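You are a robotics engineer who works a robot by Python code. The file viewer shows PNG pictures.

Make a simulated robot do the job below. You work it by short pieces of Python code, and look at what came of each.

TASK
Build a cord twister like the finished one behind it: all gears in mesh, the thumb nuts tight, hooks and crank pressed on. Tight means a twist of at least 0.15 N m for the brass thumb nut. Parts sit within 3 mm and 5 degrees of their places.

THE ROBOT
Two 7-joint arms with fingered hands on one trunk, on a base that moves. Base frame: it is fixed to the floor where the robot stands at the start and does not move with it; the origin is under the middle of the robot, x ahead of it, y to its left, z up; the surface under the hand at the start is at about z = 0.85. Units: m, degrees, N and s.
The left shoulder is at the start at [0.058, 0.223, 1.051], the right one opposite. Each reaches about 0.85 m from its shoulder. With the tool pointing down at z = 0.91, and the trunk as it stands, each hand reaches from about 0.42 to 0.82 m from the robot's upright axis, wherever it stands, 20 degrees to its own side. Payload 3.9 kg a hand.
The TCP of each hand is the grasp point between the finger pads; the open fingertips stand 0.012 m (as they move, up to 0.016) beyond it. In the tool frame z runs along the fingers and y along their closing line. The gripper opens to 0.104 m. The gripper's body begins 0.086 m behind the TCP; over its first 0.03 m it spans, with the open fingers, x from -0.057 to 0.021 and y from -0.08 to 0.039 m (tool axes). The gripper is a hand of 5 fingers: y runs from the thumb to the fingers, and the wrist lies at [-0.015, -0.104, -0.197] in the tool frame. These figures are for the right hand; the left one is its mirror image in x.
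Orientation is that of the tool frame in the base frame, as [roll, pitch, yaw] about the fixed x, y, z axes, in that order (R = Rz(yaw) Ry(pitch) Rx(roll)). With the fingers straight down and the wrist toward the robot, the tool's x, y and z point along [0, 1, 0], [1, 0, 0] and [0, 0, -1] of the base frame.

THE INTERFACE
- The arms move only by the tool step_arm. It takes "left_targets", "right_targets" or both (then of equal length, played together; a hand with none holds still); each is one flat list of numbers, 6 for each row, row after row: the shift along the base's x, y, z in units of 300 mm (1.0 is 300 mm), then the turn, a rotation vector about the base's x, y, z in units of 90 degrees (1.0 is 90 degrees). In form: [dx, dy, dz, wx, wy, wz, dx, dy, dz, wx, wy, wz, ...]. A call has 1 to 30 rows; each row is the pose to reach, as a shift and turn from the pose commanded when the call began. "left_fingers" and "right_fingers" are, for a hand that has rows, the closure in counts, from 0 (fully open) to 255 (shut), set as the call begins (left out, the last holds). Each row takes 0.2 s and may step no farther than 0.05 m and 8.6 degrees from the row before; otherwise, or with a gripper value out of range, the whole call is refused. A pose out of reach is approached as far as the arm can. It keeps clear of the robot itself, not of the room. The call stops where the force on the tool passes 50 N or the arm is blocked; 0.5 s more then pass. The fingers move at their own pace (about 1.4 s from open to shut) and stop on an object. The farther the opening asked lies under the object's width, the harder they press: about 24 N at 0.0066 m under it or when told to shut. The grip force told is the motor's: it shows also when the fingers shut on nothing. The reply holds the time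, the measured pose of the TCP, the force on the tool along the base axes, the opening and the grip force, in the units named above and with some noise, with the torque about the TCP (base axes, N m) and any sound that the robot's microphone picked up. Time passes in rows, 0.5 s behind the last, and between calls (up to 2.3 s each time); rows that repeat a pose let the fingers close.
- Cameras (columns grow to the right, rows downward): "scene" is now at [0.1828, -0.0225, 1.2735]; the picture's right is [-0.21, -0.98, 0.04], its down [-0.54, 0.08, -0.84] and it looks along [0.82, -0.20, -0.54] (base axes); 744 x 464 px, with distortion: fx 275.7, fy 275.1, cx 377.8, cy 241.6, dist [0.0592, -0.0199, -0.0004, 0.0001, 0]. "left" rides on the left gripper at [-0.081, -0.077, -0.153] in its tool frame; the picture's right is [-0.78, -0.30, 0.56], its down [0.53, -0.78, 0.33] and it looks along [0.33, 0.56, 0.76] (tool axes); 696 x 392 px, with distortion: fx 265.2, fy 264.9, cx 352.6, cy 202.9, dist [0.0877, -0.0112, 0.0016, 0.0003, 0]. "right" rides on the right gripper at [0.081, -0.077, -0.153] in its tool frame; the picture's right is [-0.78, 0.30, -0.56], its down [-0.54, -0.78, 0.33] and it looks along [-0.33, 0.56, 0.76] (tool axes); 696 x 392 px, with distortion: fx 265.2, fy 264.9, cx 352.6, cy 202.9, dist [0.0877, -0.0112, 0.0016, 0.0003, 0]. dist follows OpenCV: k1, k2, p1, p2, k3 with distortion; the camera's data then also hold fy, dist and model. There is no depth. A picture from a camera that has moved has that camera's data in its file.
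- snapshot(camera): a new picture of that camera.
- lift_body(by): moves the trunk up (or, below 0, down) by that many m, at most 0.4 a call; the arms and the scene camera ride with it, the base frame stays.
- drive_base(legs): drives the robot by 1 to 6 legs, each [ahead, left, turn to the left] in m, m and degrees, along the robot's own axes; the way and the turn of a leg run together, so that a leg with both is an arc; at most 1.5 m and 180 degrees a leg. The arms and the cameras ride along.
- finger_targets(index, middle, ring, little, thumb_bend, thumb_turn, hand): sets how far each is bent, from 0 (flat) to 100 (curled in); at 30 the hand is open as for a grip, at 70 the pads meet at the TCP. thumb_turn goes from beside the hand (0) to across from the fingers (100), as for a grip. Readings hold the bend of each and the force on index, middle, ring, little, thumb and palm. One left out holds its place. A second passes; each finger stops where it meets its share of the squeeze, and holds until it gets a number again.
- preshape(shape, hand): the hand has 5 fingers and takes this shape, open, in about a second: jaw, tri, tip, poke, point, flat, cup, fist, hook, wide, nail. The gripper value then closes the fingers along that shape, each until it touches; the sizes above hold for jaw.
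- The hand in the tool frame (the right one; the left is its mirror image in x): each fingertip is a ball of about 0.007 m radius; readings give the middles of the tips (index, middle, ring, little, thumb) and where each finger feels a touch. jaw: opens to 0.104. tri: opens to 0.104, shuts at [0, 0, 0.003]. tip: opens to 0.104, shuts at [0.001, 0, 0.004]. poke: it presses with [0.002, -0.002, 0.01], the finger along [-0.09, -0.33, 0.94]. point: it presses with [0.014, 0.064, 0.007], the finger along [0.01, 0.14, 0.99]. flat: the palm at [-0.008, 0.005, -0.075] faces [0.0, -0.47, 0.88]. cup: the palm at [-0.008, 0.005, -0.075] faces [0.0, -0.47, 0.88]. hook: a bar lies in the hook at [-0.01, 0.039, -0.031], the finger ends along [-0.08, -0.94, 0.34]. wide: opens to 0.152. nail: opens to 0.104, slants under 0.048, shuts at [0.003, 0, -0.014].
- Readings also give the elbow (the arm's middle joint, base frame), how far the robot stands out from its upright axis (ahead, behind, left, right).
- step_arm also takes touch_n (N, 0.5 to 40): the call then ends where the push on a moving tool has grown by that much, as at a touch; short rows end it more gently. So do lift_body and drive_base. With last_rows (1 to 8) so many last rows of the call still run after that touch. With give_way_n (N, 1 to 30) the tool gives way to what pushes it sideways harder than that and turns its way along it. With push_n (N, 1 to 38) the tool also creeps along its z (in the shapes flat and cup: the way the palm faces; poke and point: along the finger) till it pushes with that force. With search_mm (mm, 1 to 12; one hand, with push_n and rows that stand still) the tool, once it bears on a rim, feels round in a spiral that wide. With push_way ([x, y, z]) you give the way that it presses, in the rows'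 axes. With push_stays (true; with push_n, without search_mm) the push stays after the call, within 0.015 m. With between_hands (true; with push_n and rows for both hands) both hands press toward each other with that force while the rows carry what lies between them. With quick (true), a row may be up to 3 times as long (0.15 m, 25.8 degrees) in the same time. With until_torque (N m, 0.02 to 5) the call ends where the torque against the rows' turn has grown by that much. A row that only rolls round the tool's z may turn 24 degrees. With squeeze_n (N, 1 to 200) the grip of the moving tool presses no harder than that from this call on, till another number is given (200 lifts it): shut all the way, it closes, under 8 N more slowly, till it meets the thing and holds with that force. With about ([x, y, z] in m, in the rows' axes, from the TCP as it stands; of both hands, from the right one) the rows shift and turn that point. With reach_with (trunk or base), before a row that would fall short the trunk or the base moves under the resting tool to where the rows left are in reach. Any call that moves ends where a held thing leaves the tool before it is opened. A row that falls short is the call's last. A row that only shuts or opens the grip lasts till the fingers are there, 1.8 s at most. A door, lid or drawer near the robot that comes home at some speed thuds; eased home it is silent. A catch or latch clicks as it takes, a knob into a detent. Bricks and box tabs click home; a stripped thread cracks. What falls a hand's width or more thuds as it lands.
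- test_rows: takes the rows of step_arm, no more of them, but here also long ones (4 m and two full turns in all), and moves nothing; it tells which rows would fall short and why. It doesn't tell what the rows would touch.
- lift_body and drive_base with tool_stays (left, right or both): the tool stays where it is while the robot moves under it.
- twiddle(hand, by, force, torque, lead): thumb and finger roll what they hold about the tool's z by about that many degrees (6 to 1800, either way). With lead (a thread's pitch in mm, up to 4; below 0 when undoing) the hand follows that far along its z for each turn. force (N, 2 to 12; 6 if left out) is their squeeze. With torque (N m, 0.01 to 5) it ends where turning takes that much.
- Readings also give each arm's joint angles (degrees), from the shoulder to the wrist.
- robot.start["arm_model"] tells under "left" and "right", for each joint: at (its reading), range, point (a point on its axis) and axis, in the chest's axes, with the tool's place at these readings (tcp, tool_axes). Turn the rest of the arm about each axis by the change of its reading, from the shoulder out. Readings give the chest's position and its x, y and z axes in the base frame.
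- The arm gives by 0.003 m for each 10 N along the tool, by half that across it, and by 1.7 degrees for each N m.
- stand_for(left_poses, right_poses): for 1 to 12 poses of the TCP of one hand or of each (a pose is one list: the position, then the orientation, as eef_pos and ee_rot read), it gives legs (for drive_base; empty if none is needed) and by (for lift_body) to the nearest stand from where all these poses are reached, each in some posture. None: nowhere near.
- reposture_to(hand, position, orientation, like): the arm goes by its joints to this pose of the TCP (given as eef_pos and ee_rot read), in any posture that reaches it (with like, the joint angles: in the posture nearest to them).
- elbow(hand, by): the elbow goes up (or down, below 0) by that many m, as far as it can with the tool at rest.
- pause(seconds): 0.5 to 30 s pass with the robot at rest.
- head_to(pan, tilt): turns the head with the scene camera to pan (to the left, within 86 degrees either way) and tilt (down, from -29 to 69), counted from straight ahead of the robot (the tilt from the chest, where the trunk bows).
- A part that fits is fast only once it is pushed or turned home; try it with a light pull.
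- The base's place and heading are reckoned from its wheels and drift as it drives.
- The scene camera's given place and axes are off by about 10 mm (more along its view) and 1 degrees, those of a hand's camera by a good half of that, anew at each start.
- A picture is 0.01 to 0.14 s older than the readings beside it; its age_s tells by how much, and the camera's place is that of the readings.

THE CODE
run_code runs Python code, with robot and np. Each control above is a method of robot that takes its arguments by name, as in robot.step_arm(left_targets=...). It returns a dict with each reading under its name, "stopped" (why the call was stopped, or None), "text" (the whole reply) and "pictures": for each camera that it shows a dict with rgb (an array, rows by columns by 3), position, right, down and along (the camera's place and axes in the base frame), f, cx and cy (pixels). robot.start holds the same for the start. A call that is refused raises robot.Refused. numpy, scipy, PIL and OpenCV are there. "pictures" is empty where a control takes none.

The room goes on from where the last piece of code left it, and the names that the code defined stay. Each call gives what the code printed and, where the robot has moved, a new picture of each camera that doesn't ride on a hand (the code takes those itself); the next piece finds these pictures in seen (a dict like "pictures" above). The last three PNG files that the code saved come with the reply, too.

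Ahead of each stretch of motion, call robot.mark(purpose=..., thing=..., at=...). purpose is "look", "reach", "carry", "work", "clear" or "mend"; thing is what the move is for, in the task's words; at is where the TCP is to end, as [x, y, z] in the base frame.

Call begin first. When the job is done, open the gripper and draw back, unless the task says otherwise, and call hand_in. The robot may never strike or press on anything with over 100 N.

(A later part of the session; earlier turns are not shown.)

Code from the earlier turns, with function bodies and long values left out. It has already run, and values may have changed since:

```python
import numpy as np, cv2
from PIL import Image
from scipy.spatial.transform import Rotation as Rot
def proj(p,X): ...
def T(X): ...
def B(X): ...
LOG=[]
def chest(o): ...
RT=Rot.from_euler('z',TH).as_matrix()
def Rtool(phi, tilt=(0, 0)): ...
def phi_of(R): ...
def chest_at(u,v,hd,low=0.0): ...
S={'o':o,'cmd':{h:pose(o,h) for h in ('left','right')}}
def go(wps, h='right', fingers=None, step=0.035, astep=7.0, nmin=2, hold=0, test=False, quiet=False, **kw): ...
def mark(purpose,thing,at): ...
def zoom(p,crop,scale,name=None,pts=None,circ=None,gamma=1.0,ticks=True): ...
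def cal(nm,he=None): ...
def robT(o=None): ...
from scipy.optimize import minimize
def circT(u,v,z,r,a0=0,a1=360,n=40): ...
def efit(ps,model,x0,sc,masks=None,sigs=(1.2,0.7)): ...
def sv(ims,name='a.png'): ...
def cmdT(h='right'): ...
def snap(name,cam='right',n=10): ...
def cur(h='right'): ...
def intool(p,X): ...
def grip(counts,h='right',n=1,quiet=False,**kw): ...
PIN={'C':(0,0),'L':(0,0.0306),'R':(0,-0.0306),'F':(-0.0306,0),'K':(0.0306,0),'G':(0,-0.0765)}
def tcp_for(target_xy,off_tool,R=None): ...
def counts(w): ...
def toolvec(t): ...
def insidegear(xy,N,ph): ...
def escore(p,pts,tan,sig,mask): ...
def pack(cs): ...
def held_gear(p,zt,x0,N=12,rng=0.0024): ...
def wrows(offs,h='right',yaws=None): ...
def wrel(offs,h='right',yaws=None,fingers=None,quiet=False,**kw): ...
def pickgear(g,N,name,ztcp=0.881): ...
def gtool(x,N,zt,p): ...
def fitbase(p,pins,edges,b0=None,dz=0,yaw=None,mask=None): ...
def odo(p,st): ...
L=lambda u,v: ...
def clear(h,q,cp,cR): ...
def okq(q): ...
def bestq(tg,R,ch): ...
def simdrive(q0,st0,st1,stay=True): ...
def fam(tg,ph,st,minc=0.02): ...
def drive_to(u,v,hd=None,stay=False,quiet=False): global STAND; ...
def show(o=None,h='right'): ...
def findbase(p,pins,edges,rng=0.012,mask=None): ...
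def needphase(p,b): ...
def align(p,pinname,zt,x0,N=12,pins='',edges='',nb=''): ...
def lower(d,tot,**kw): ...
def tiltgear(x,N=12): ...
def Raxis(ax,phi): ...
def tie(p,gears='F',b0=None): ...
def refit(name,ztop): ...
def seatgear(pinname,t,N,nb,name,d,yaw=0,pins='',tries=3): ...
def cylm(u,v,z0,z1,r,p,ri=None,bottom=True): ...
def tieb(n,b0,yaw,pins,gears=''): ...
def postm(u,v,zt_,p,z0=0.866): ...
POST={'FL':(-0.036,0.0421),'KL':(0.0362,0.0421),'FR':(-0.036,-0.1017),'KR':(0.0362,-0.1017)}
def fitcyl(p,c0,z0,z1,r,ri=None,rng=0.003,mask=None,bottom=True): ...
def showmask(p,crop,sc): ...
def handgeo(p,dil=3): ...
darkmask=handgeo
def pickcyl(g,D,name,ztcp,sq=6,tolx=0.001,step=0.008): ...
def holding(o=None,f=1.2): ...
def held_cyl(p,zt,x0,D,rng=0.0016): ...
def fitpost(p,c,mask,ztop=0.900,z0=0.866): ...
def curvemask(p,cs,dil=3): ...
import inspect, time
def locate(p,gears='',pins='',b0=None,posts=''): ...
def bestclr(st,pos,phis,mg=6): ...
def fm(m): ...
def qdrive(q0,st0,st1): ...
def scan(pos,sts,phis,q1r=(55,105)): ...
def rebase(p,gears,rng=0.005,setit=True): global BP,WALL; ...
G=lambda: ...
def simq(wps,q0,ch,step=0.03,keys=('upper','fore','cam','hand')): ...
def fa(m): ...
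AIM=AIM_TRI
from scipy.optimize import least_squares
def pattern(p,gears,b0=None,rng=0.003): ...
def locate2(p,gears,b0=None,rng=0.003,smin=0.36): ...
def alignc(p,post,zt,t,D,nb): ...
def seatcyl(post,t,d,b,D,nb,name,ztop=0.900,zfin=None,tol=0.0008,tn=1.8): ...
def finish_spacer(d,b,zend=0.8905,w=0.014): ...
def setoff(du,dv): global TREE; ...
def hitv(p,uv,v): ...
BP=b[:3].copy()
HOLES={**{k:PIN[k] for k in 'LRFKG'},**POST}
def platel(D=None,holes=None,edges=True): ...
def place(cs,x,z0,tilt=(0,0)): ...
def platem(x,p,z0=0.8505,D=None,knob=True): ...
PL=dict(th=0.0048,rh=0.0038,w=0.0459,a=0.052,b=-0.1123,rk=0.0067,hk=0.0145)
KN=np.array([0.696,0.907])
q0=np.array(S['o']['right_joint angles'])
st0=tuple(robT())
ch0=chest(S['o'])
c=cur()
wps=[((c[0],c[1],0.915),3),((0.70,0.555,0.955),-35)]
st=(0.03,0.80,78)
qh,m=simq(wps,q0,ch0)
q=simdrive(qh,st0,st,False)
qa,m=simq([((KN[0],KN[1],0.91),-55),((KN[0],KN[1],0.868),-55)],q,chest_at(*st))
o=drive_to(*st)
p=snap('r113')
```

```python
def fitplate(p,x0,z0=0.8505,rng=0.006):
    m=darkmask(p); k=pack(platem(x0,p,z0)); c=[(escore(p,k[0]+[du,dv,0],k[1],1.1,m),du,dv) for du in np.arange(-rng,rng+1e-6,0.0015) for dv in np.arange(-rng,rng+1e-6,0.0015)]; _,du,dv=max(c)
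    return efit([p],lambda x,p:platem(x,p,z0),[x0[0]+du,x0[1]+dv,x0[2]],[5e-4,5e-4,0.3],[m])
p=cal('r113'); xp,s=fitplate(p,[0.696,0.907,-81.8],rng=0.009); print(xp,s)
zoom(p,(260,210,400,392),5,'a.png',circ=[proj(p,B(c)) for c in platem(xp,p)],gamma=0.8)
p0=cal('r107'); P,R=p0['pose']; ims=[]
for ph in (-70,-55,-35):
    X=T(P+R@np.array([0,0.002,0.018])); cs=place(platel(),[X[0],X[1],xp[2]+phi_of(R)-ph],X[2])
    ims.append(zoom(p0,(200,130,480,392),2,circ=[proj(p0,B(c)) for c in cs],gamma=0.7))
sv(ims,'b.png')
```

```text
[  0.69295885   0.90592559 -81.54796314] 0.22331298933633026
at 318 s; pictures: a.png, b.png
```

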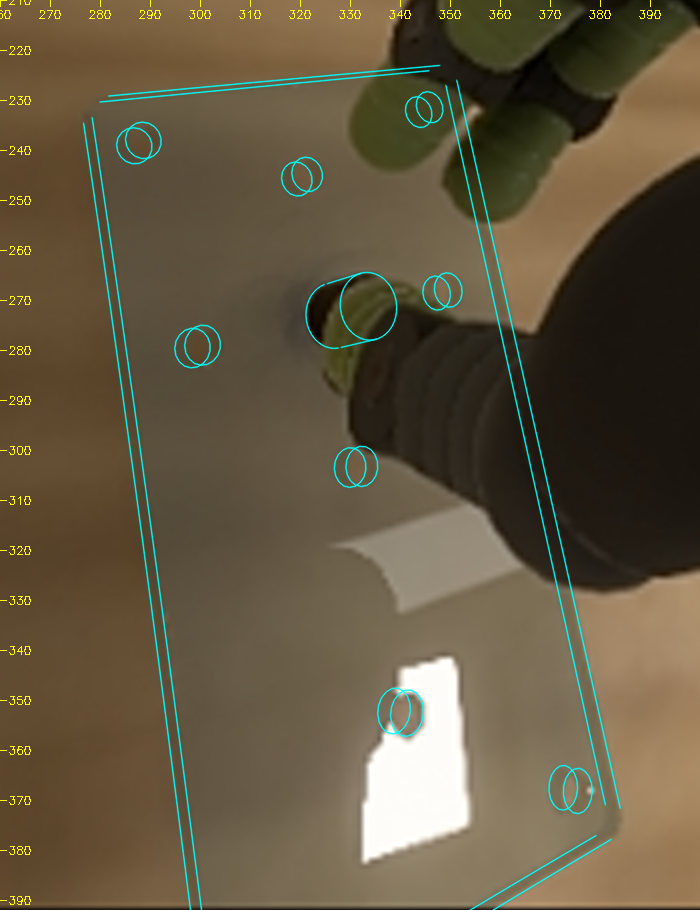

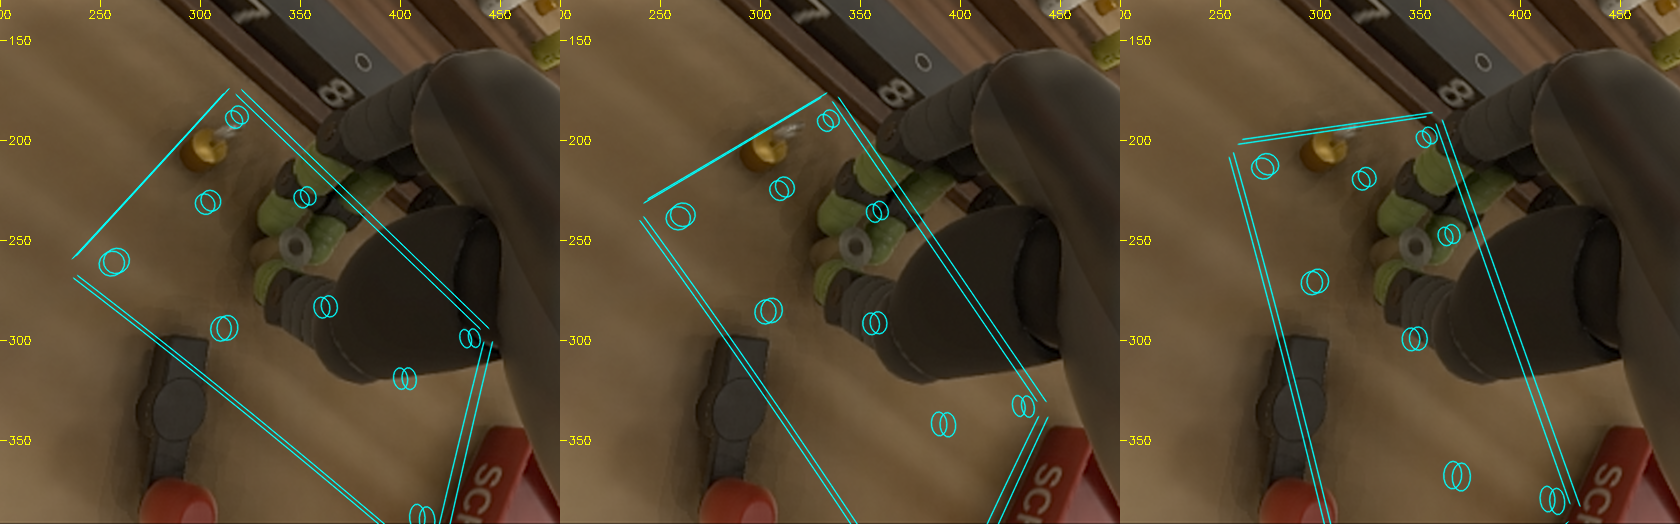

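```python
phi=-52; xy=tcp_for(xp,[AIM[0],AIM[1],0],Rtool(phi))
o=go([((xy[0],xy[1]+0.008,0.918),-46),((xy[0],xy[1],0.897),phi),((xy[0],xy[1],0.89),phi)],fingers=counts(0.024),step=0.016,astep=6)
p=snap('r114'); xp,s=fitplate(p,xp,rng=0.003); print(xp,s,intool(p,(xp[0],xp[1],0.865)))
zoom(p,(220,160,460,392),4,'a.png',circ=[proj(p,B(c)) for c in platem(xp,p)],gamma=0.8)
```

```text
pos [0.694  0.906  0.8909] read [-0.3  1.  -0.2] cmd [-1.   1.3 -0.9] phi -51.8 z [-0.007  0.   ] F [-0.1 -0.6 -0.6] M [ 0.01 -0.    0.01] open 0.0235 ff [0.1, 0.0, 0.0, 0.0, 0.1, 0.1]
  q [31, 89, -62, 95, -118, 88, -36] clr 0.06 fore elb [0.578 0.722 1.245] t 320.3
[  0.69284024   0.90539947 -81.51800078] 0.26155744906281525 [-0.00119453 -0.00015165  0.02592145]
at 320 s; pictures: scene, a.png
```

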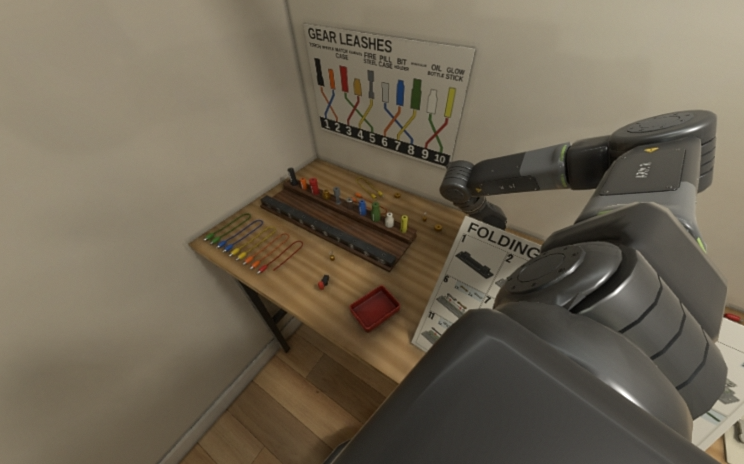

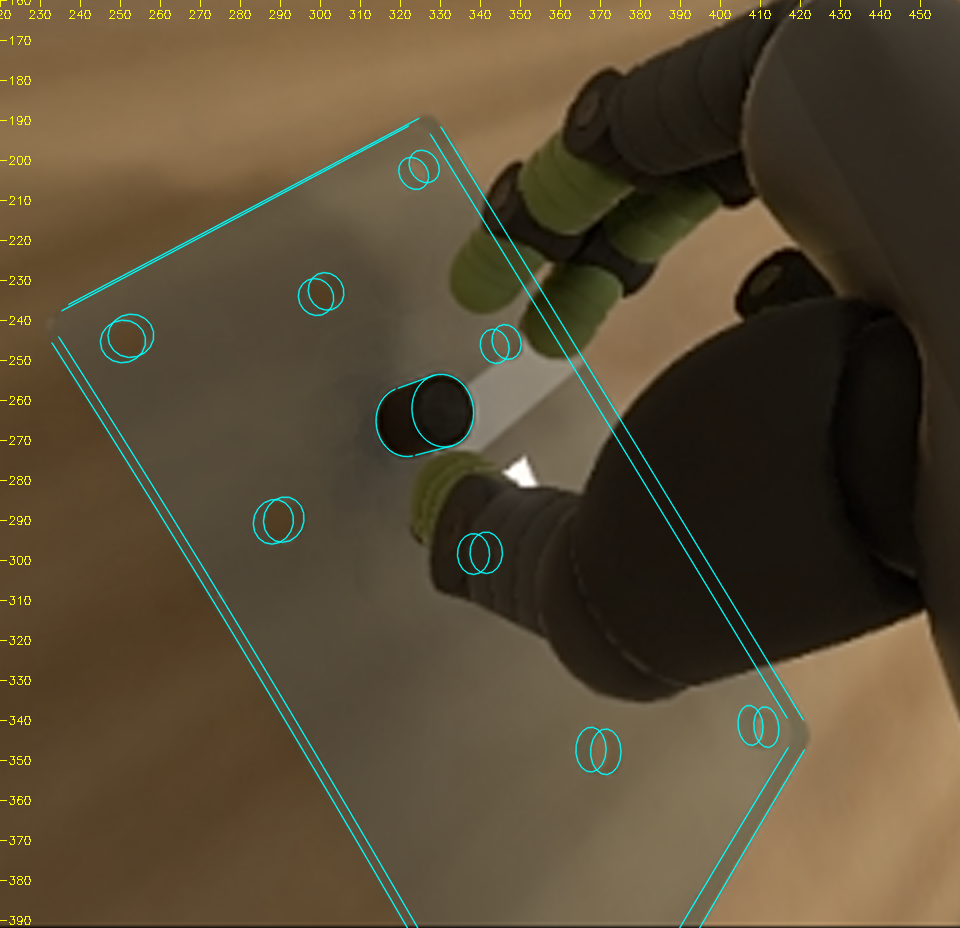

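```python
t=intool(p,(xp[0],xp[1],0.865)); d=toolvec([t[0]+0.0006,t[1]-0.0015,0])[:2]-0.5*(cmdT()-cur())[:2]; dz=0.8685-cur()[2]+0.0004
o=go([(cmdT()+[d[0],d[1],dz*0.4],None),(cmdT()+[d[0],d[1],dz],None)],step=0.007,touch_n=3)
p=snap('r115'); xp,s=fitplate(p,xp,rng=0.0016); t=intool(p,(xp[0],xp[1],0.865)); print(xp,s,t)
if abs(t[0]+0.0006)<0.0016 and abs(t[1]-0.0015)<0.0025:
    o=grip(255,squeeze_n=18); print(o['right_fingertips'],o.get('right_touch'))
    p=snap('r116'); xp,s=fitplate(p,xp,rng=0.0016); t=intool(p,(xp[0],xp[1],0.865)); print(xp,s,t)
zoom(p,(220,160,460,392),4,'a.png',circ=[proj(p,B(c)) for c in platem(xp,p)],gamma=0.8)
```

```text
pos [0.6935 0.907  0.8691] read [-0.3 -0.  -1.4] cmd [-1.5  0.5 -1.1] phi -51.8 z [-0.006  0.001] F [0.7 0.1 0.7] M [0.   0.   0.01] open 0.0235 ff [0.0, 0.1, 0.0, 0.0, 0.1, 0.1]
  q [30, 87, -63, 93, -119, 86, -35] clr 0.056 fore elb [0.578 0.729 1.233] t 321.9
[  0.69298104   0.90498904 -81.49480811] 0.21450783718472152 [-0.00169576  0.00128818  0.00410551]
pos [0.6929 0.9065 0.8686] read [ 0.2  0.1 -0.9] cmd [-0.9  1.  -0.6] phi -51.8 z [-0.006 -0.001] F [-0.2  0.4  0.5] M [-0.03 -0.05 -0.03] open 0.0038 ff [11.9, 13.5, 0.0, 0.0, 16.0, 0.0]
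  q [30, 87, -63, 93, -119, 86, -35] clr 0.055 fore elb [0.578 0.729 1.232] t 323.5
[[0.0088, 0.0072, 0.0038], [-0.0081, 0.0088, 0.0042], [-0.0256, -0.007, -0.0606], [-0.0351, -0.0082, -0.0673], [0.0001, -0.011, 0.0028]] [[0.0058, 0.0037, 0.0049], [-0.0043, 0.0051, 0.0075], None, None, [0.001, -0.0059, 0.0029]]
[  0.69243147   0.90446585 -82.46158765] 0.1651423641741249 [-0.00166287  0.00132287  0.00355795]
at 323 s; pictures: scene, a.png
```

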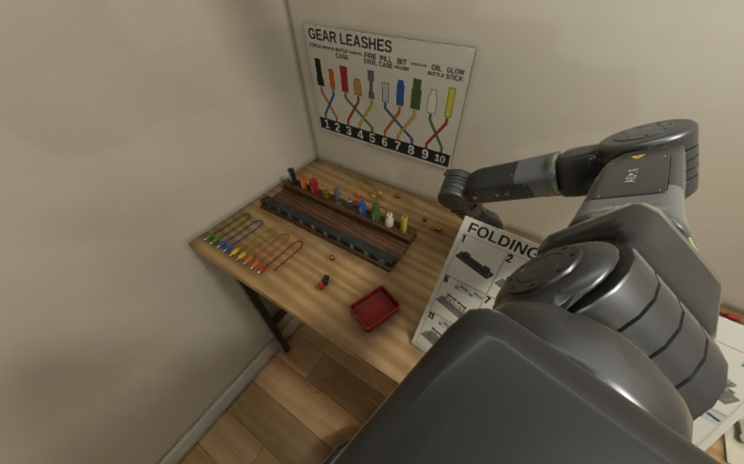

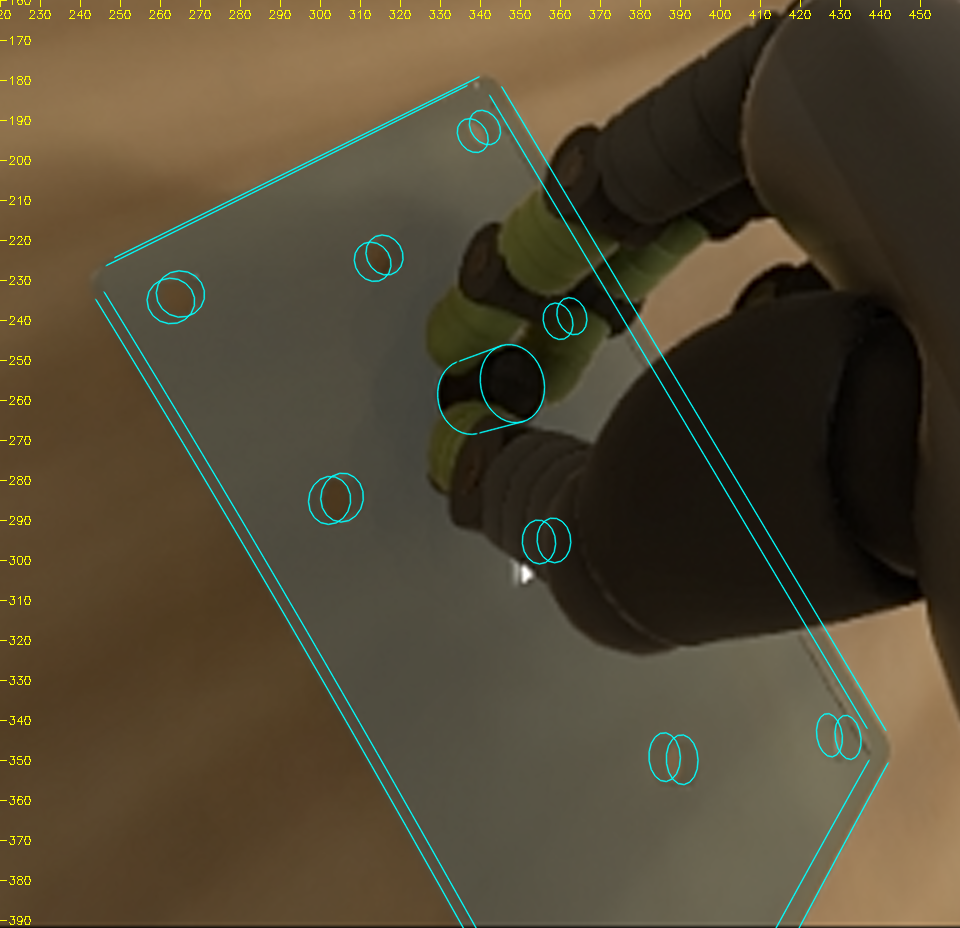

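```python
def plate6(x,p,holes=None,knob=True):
    # x: u,v,yaw, z of knob middle (grip point), tiltx, tilty (plate frame); pivot = knob axis 10 mm above the plate top
    R=Rot.from_euler('z',x[2],degrees=True).as_matrix()@Rot.from_rotvec(np.radians([x[4],x[5],0])).as_matrix(); piv=np.array([0,0,PL['th']+0.010]); O=np.array([x[0],x[1],x[3]])
    cs=platel(holes=holes)
    if knob:
        C=R.T@(T(p['position'])-O)+piv; a=np.degrees(np.arctan2(C[1],C[0])); z0=PL['th']; z1=z0+PL['hk']
        cs=cs+[circT(0,0,z1,PL['rk'],n=40),circT(0,0,z0,PL['rk'],a-60,a+60,16)]
    return [(c-piv)@R.T+O for c in cs]
def fit6(p,x0,starts=((0,0),),sigs=(1.3,0.9,0.7),zprior=0.0012):
    m=darkmask(p); sc=np.array([4e-4,4e-4,0.3,6e-4,0.6,0.8]); out=[]
    for s0 in starts:
        x=np.array(x0,float); x[4:]+=s0; z=np.zeros(6)
        for sig in sigs:
            def f(z):
                k=pack(plate6(x+z*sc,p)); return -escore(p,k[0],k[1],sig,m)/len(k[0])+0.001*(z[3]*sc[3]/zprior)**2
            r=minimize(f,z,method='Nelder-Mead',options=dict(initial_simplex=np.vstack([z,z+np.eye(6)*sig]),xatol=0.03,fatol=1e-6,maxiter=500)); z=r.x
        out.append((x+z*sc,-r.fun))
    return max(out,key=lambda r:r[1]),out
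def plate_in_tool(p,x):
    P,R=p['pose']; Rp=Rot.from_euler('z',x[2],degrees=True).as_matrix()@Rot.from_rotvec(np.radians([x[4],x[5],0])).as_matrix()
    return R.T@(B([x[0],x[1],x[3]])-P),R.T@RT@Rp
def plate_from_tool(pose_,tp,Rtp):
    P,R=pose_; X=T(P+R@tp); Rp=RT.T@R@Rtp; n=Rp[:,2]; yaw=np.degrees(np.arctan2(Rp[1,0]-Rp[0,1],Rp[0,0]+Rp[1,1]))
    rv=np.degrees(Rot.from_matrix(Rot.from_euler('z',-yaw,degrees=True).as_matrix()@Rp).as_rotvec()); return np.array([X[0],X[1],yaw,X[2],rv[0],rv[1]])
t0=time.time()
(x6,s),_=fit6(cal('r115'),[0.693,0.905,-81.5,0.8653,0,0]); print(x6.round(4),s,time.time()-t0)
(x6,s),_=fit6(cal('r116'),[xp[0],xp[1],xp[2],0.8653,0,0]); print(x6.round(4),s); tp,Rtp=plate_in_tool(cal('r116'),x6); print(tp)
mark('carry','top plate',(BP[0],BP[1],0.904))
o=wrel([(0,0,z) for z in (0.003,0.008,0.015,0.023,0.03)]); print(o.get('right_touch'))
p=snap('r117'); x0=plate_from_tool(p['pose'],tp,Rtp); (x6,s),al=fit6(p,x0,starts=((0,0),(3,0),(6,0),(10,0))); print(x0.round(4)); [print(a.round(4),round(b_,3)) for a,b_ in al]
zoom(p,(220,160,460,392),4,'a.png',circ=[proj(p,B(c)) for c in plate6(x6,p)],gamma=0.8); zoom(p,(220,160,460,392),4,'b.png',gamma=0.8)
```

```text
[  0.693    0.9051 -81.1481   0.8656   0.5381   0.591 ] 0.19060161447443574 2.67318058013916
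[  0.6923   0.9046 -82.5725   0.8657  -0.041    0.8192] 0.17303724143061622
[-0.00163079  0.00113578  0.00288886]
pos [0.6928 0.9069 0.898 ] read [-0.5  1.5 -0.9] cmd [-0.8  0.7 -0. ] phi -51.8 z [-0.005  0.001] F [ 0.4 -0.  -1.5] M [-0.04 -0.    0.01] open 0.0034 ff [7.8, 9.5, 0.0, 0.0, 15.2, 0.1]
  q [31, 90, -62, 96, -118, 89, -36] clr 0.06 fore elb [0.578 0.72  1.249] t 325.2
[[0.0045, 0.0037, 0.0036], [-0.0072, 0.0049, 0.0039], None, None, [-0.0001, -0.0058, 0.0038]]
[  0.6923   0.905  -82.5689   0.8951   0.0182   0.9314]
[  0.6907   0.9042 -86.9818   0.8943   5.9177   5.8837] 0.143
[  0.6917   0.9041 -84.4784   0.8953  10.7752   2.3275] 0.136
[  0.6918   0.9042 -84.8681   0.8946   9.0357   5.1472] 0.137
[  0.6919   0.9042 -83.82     0.8955  12.3478   2.9615] 0.137
at 325 s; pictures: scene, a.png, b.png
```

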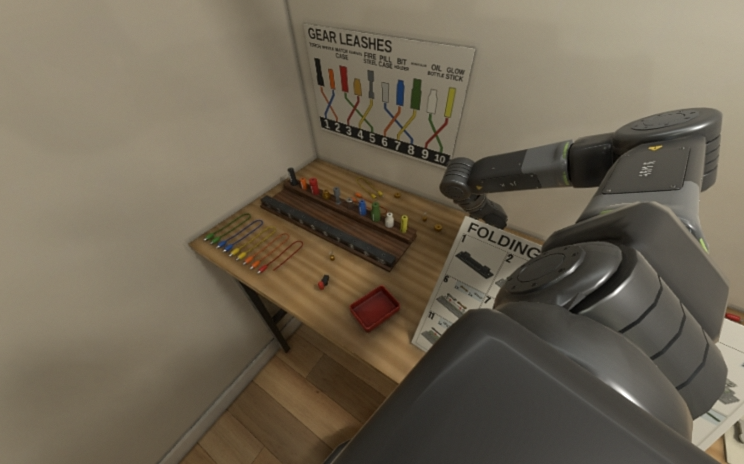

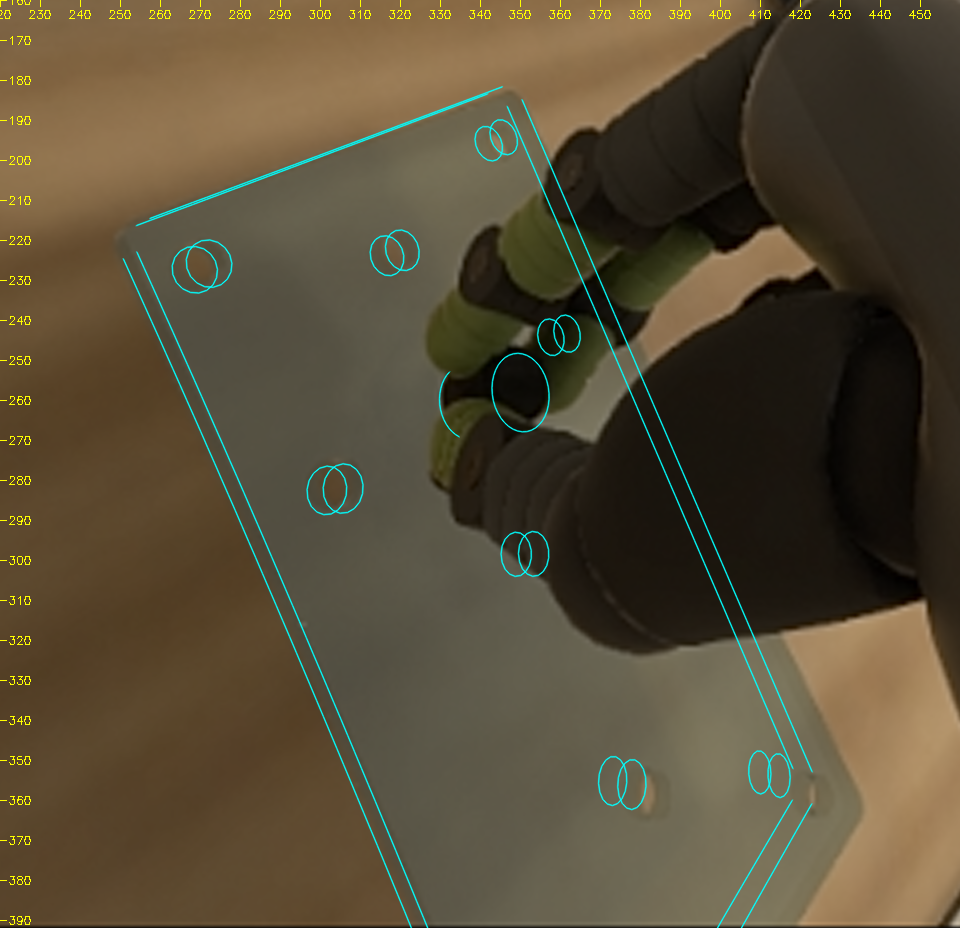

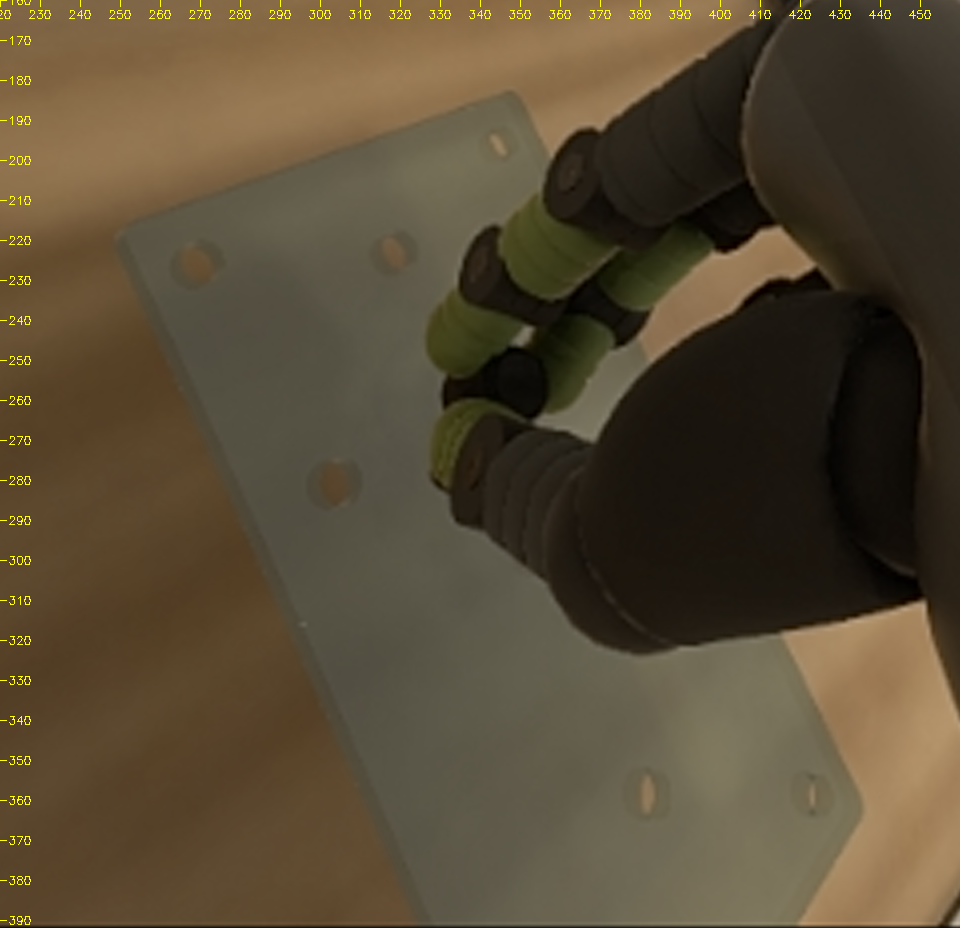

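```python
def plate_pts(x,names,zl=None):
    R=Rot.from_euler('z',x[2],degrees=True).as_matrix()@Rot.from_rotvec(np.radians([x[4],x[5],0])).as_matrix(); piv=np.array([0,0,PL['th']+0.010]); O=np.array([x[0],x[1],x[3]])
    return (np.array([[*HOLES[k],PL['th']/2 if zl is None else zl] for k in names])-piv)@R.T+O
def pnp(p,obs,x0,zs=0.002):
    uv=np.array(list(obs.values()),float)
    r=least_squares(lambda x:np.r_[(proj(p,B(plate_pts(x,obs)))-uv).ravel()/0.3,(x[3]-x0[3])/zs],x0,x_scale=[1e-3,1e-3,1,1e-3,1,1]); return r.x,(r.fun[:-1]*0.3).round(1)
obs=dict(FL=(269.5,226),KL=(344.5,196),L=(318.5,223),F=(303.5,280.5),G=(382,358.5),KR=(423,358.3))
x1,res=pnp(p,obs,x0); print(x1.round(4),res)
(x6,s),al=fit6(p,x1,sigs=(0.8,0.7)); print(x6.round(4),s); print(plate_pts(x6,HOLES,0)[:,2].round(4))
zoom(p,(220,160,460,392),4,'a.png',circ=[proj(p,B(c)) for c in plate6(x6,p)],gamma=0.8)
```

```text
[  0.6917   0.9041 -88.4223   0.8953   0.581    3.9732] [-0.2 -0.3  0.1  0.2  0.1  0.1  0.2  0.2 -0.1 -0.1  0.  -0. ]
[  0.6919   0.9044 -88.3185   0.8957   0.8347   4.1978] 0.15836713866116903
[0.8814 0.8805 0.8832 0.8787 0.8798 0.8842 0.8789 0.8821 0.8768]
at 325 s; pictures: a.png
```

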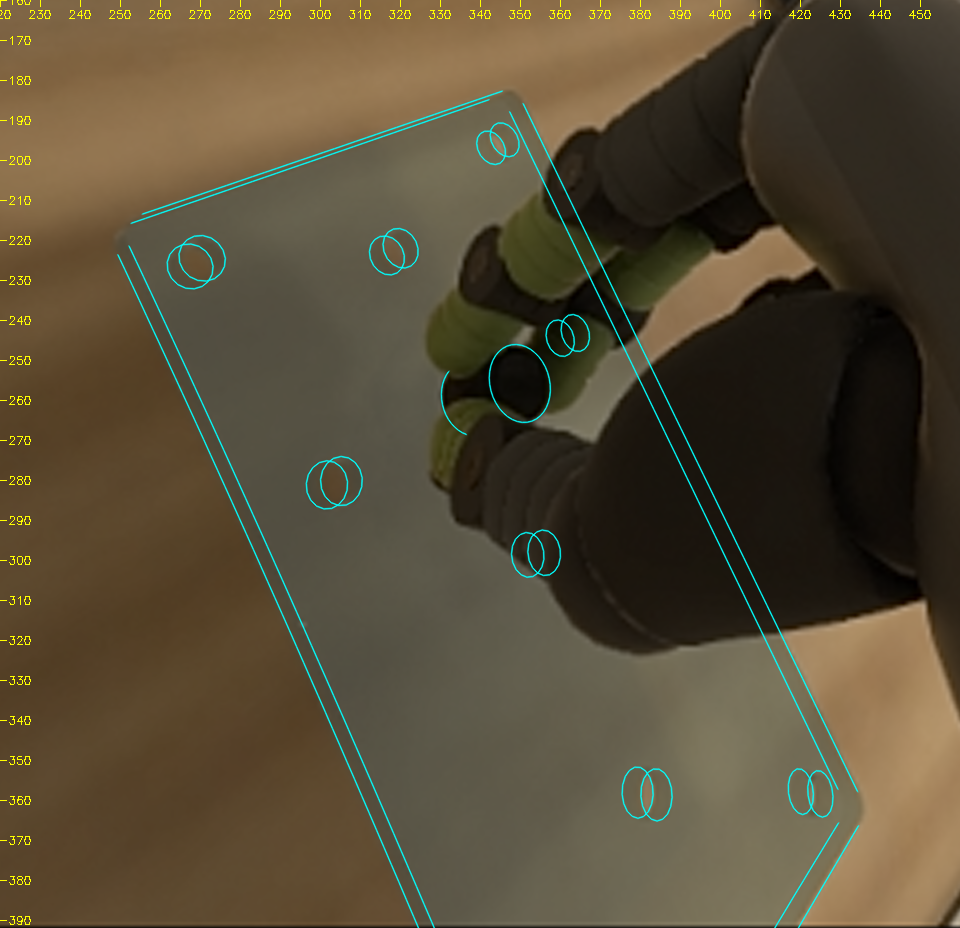

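```python
tp,Rtp=plate_in_tool(p,x6); print(tp)
def hand_for(u,v,yaw,zbot,tp,Rtp,tilt=(0,0)):
    Rp=RT@Rot.from_euler('z',yaw,degrees=True).as_matrix()@Rot.from_rotvec(np.radians([tilt[0],tilt[1],0])).as_matrix(); R=Rp@Rtp.T
    return np.array([u,v,zbot+PL['th']+0.010])-T(R@tp),R
q0=np.array(S['o']['right_joint angles']); ch0=chest(S['o']); st0=tuple(robT())
wps=[hand_for(0.698,0.915,-75,0.915,tp,Rtp),hand_for(0.71,0.97,-30,0.94,tp,Rtp),hand_for(0.715,1.02,10,0.945,tp,Rtp)]
qh,m=simq(wps,q0,ch0); print(qh.round(0),fa(m))
for st in [(0.03,0.5,70),(0.03,0.46,70),(0.02,0.5,64),(0.03,0.44,76)]:
    q=simdrive(qh,st0,st,False)
    qa,m=simq([hand_for(BP[0],BP[1],BP[2],0.92,tp,Rtp),hand_for(BP[0],BP[1],BP[2],0.886,tp,Rtp)],q,chest_at(*st)); print(st,qa.round(0),fa(m))
```

```text
[-0.00230171  0.00139995  0.00229896]
[  29.  102.  -60.  101. -129.   33. -116.] 0.052f e0.000 j6:23 q6:32 dq5 up78 fo52 ha63 ca103 fi101 wa82
  drive end [  29.  102.  -60.  101. -129.   33. -116.] tcp [0.734 0.617 0.961] phi 38 elbow [0.541 0.306 1.31 ] worst (0.064, 'cam') err 0.000 margin j5 35 min|q6| 33
(0.03, 0.5, 70) [  28.   92.  -60.   96. -138.   36. -111.] 0.087f e0.000 j5:25 q6:35 dq4 up137 fo87 ha116 ca93 fi148 wa118
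  drive end [  29.  102.  -60.  101. -129.   33. -116.] tcp [0.734 0.577 0.961] phi 38 elbow [0.541 0.266 1.31 ] worst (0.063, 'cam') err 0.000 margin j5 35 min|q6| 33
(0.03, 0.46, 70) [  29.   85.  -54.   92. -137.   42. -117.] 0.087f e0.000 j5:27 q6:36 dq5 up142 fo87 ha116 ca92 fi114 wa117
  drive end [  29.  102.  -60.  101. -129.   33. -116.] tcp [0.732 0.542 0.961] phi 32 elbow [0.508 0.254 1.31 ] worst (0.065, 'cam') err 0.000 margin j5 35 min|q6| 33
(0.02, 0.5, 64) [  31.   80.  -52.   89. -135.   42. -126.] 0.075f e0.000 j5:29 q6:36 dq6 up133 fo75 ha103 ca92 fi89 wa120
  drive end [  29.  102.  -60.  101. -129.   33. -116.] tcp [0.718 0.629 0.961] phi 44 elbow [0.559 0.3   1.31 ] worst (0.059, 'cam') err 0.000 margin j5 35 min|q6| 33
(0.03, 0.44, 76) [  28.   92.  -60.   93. -138.   38. -107.] 0.085c e0.000 j5:25 q6:36 dq4 up147 fo93 ha116 ca85 fi149 wa120
at 325 s; pictures: none, as the robot has not moved
```

```python
o=go(wps,step=0.016,astep=6); print(holding(),o.get('right_touch'))
p=snap('r118'); x0=plate_from_tool(p['pose'],tp,Rtp); (x6,s),al=fit6(p,x0,sigs=(1.0,0.7)); print(x0.round(4),x6.round(4),s)
zoom(p,(220,160,460,392),4,'a.png',circ=[proj(p,B(c)) for c in plate6(x6,p)],gamma=0.8)
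if holding() and np.abs(x6-x0)[[2,4,5]].max()<4:
    o=drive_to(0.03,0.5,70); print(holding())
    p=snap('r119'); Image.fromarray(cv2.resize(p['rgb'],None,fx=2,fy=2,interpolation=cv2.INTER_CUBIC)).save('b.png')
```

```text
pos [0.7131 1.0196 0.9628] read [ 0.2  1.7 -1.7] cmd [-0.9  1.  -0.9] phi 46.6 z [ 0.077 -0.007] F [-0.3 -0.7 -1.5] M [-0.01 -0.01 -0.01] open 0.0027 ff [7.3, 11.2, 0.0, 0.0, 16.0, 0.1]
  q [31, 102, -62, 101, -129, 33, -116] clr 0.092 fore elb [0.566 0.685 1.312] t 330.0
True [[0.0048, 0.0041, 0.0036], [-0.0071, 0.0057, 0.0041], None, None, [-0.0004, -0.0046, 0.0034]]
[ 0.7159  1.019  10.0347  0.9607 -0.0412 -0.1622] [ 0.7165  1.0189 12.3379  0.9602  0.6304  0.2739] 0.15424161967149577
robot [ 0.027  0.508 70.1  ] took 2.8
pos [0.7371 0.6223 0.9621] read [ 1.1  0.9 -1.2] cmd [ 0.4  0.3 -0.4] phi 38.4 z [ 0.074 -0.017] F [-0.1 -0.5 -0.7] M [ 0.01 -0.01 -0.03] open 0.0027 ff [17.1, 20.1, 0.1, 0.1, 16.7, 0.1]
  q [31, 102, -62, 101, -129, 33, -116] clr 0.099 cam elb [0.544 0.312 1.312] t 332.8
True
at 333 s; pictures: scene, a.png, b.png
```

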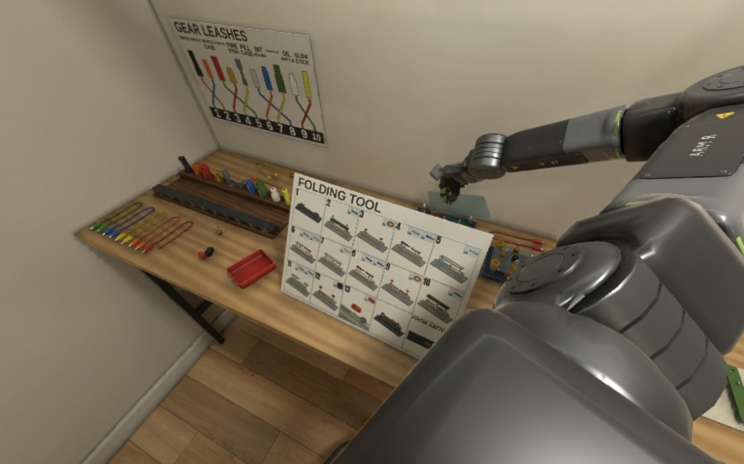

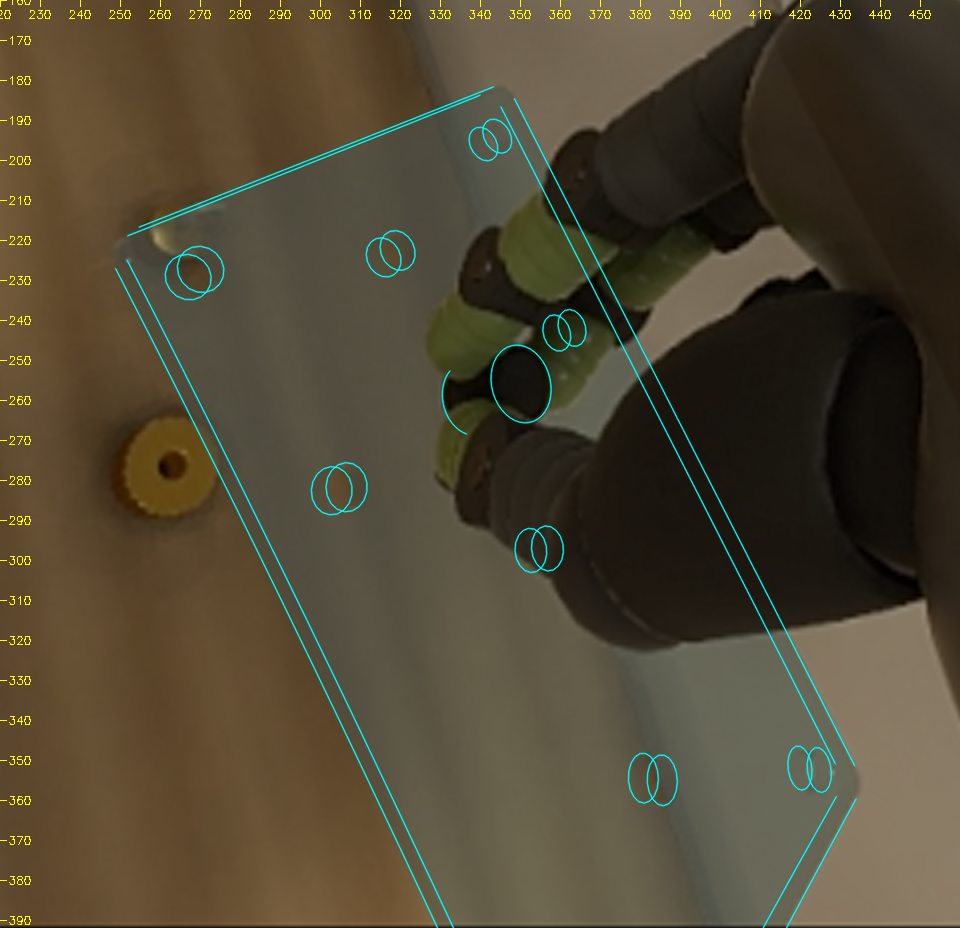

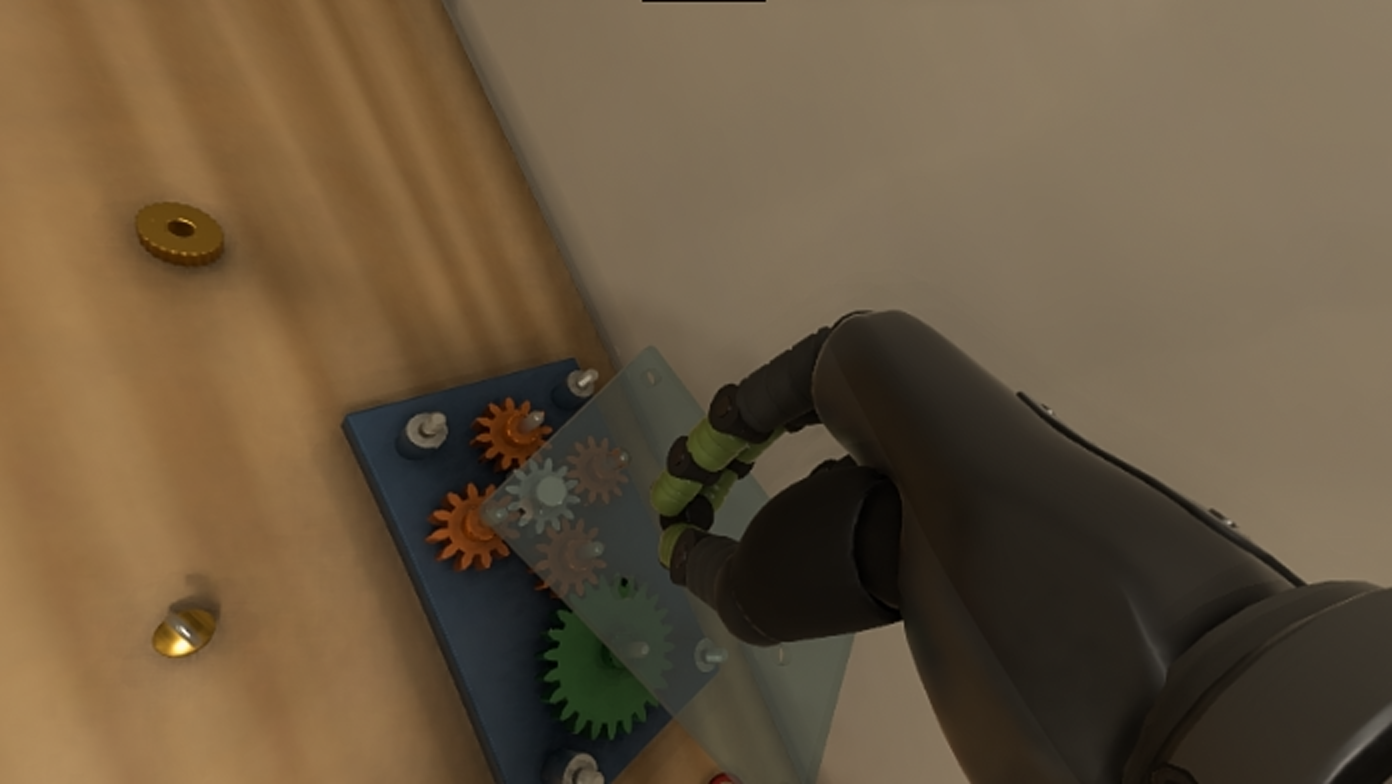

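```python
o=S['o']; print(o['right_fingertips'],o.get('right_touch'),o['right_finger forces']); print([k for k in o if 'right' in k]); print(o.get('right_finger bends'))
zoom(p,(220,160,460,392),4,'b.png',gamma=0.8); zoom(p,(310,200,400,290),10,'a.png',gamma=0.6)
for L in LOG[-6:]: print(L['t'],L['right_fingertips'][:2],L['right_fingertips'][4],L['right_finger forces'])
```

```text
[[0.0092, 0.003, 0.0036], [-0.0053, 0.0113, 0.0042], [-0.025, -0.0042, -0.0661], [-0.0372, -0.0058, -0.0703], [-0.0004, -0.0112, 0.0025]] [[0.0063, 0.0025, 0.0032], [-0.0036, 0.0072, 0.0036], None, None, [-0.0025, -0.0056, 0.003]] [17.1, 20.1, 0.1, 0.1, 16.7, 0.1]
['right_eef_pos', 'right_ee_rot', 'right_wrist_force', 'right_moment', 'right_opening', 'right_grasp_force', 'right_shape', 'right_bend', 'right_finger forces', 'right_fingertips', 'right_touch', 'right_joint angles', 'right_elbow']
None
320.3 [[0.0083, 0.0193, 0.0037], [-0.0086, 0.0187, 0.0041]] [-0.0001, -0.0201, 0.0029] [0.1, 0.0, 0.0, 0.0, 0.1, 0.1]
321.9 [[0.0083, 0.0193, 0.0037], [-0.0086, 0.0187, 0.0041]] [-0.0001, -0.0201, 0.0029] [0.0, 0.1, 0.0, 0.0, 0.1, 0.1]
323.5 [[0.0088, 0.0072, 0.0038], [-0.0081, 0.0088, 0.0042]] [0.0001, -0.011, 0.0028] [11.9, 13.5, 0.0, 0.0, 16.0, 0.0]
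325.2 [[0.0092, 0.0054, 0.0047], [-0.01, 0.0078, 0.0038]] [0.0, -0.011, 0.0021] [7.8, 9.5, 0.0, 0.0, 15.2, 0.1]
330.0 [[0.0092, 0.0054, 0.0047], [-0.0107, 0.009, 0.0051]] [-0.0013, -0.01, 0.0021] [7.3, 11.2, 0.0, 0.0, 16.0, 0.1]
332.8 [[0.0092, 0.003, 0.0036], [-0.0053, 0.0113, 0.0042]] [-0.0004, -0.0112, 0.0025] [17.1, 20.1, 0.1, 0.1, 16.7, 0.1]
at 333 s; pictures: b.png, a.png
```

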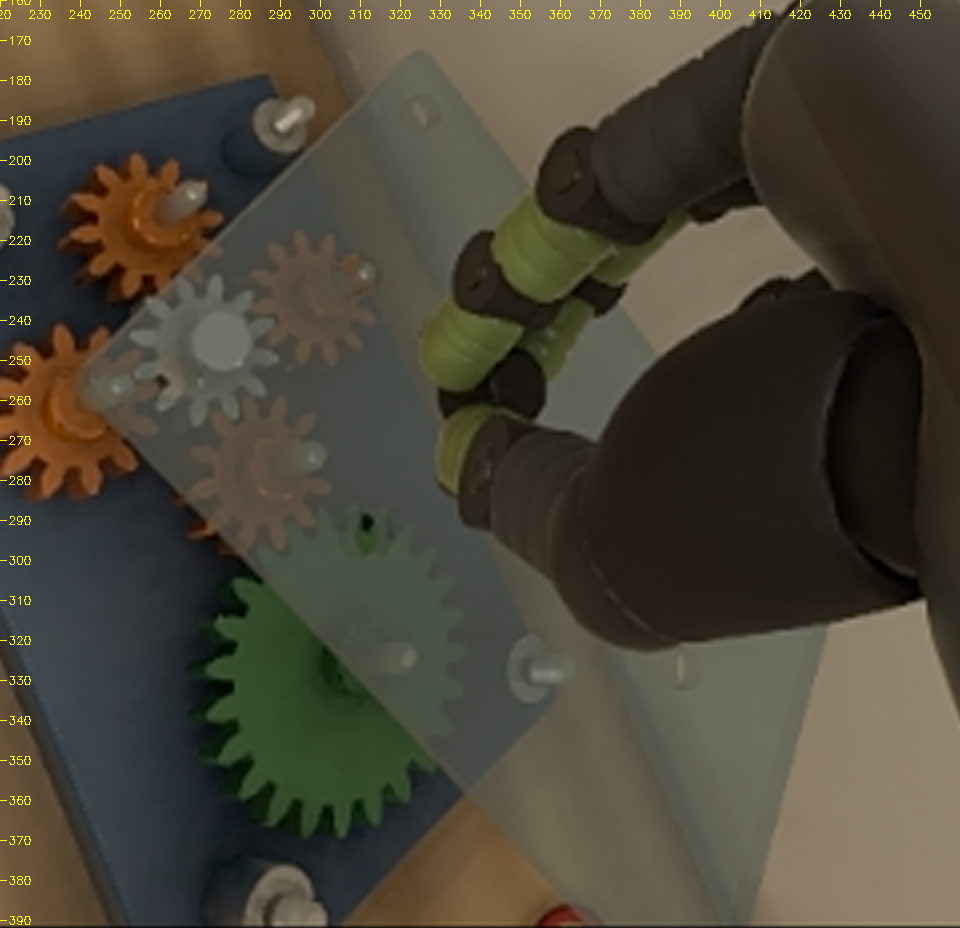

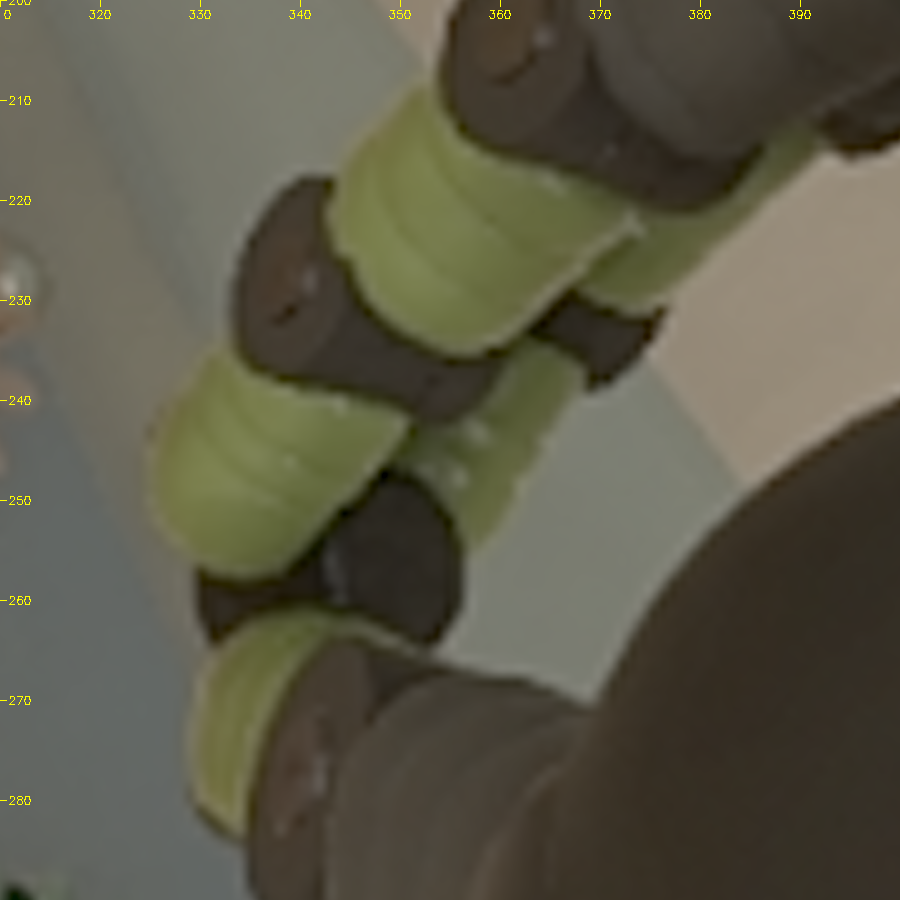

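```python
x0=plate_from_tool(p['pose'],tp,Rtp); x0[2]+=25
obs=dict(FL=(261.5,254.5),KL=(325,188),L=(308.5,227),F=(312,293.5),G=(390.5,327))
x1,res=pnp(p,obs,x0); print(x0.round(4),x1.round(4),res)
(x6,s),al=fit6(p,x1,sigs=(0.8,0.7)); print(x6.round(4),s); print(plate_pts(x6,HOLES,0).round(4)[-4:])
b,cs=rebase(p,'LFCRG',0.008,False); b,cs,msg=locate2(p,'LFKCRG',b); print(b,msg)
zoom(p,(190,160,460,392),4,'a.png',circ=[proj(p,B(c)) for c in plate6(x6,p)+cs],gamma=0.8)
```

```text
[ 0.7397  0.6213 26.8051  0.96    0.0189 -0.0965] [ 0.7387  0.6216 22.9837  0.9611  5.5501  1.0802] [ 0.4 -0.7 -0.2 -0.7 -0.   1.4 -0.5  0.3  0.2 -0.2]
[ 0.739   0.6217 22.8204  0.9603  5.7282  1.6457] 0.1976793127606924
[[0.6887 0.6475 0.9508]
 [0.7552 0.6756 0.9488]
 [0.744  0.5156 0.9365]
 [0.8105 0.5436 0.9344]]
L [1.  4.3] ph 19.2 s 0.63
F [1. 4.] ph 20.1 s 0.63
C [0.8 4.1] ph 28.1 s 0.47
R [0.8 4.1] ph 19.6 s 0.36
G [1.2 4. ] ph 1.0 s 0.50
BP [0.73118504 0.64757294 1.46876766] -> [0.7322 0.6517 1.5644]
[0.73201377 0.65169663 1.5932076  0.00039261]  L0.63 F0.63 K0.33 C0.47 R0.36 G0.50 res 0.13
at 333 s; pictures: a.png
```

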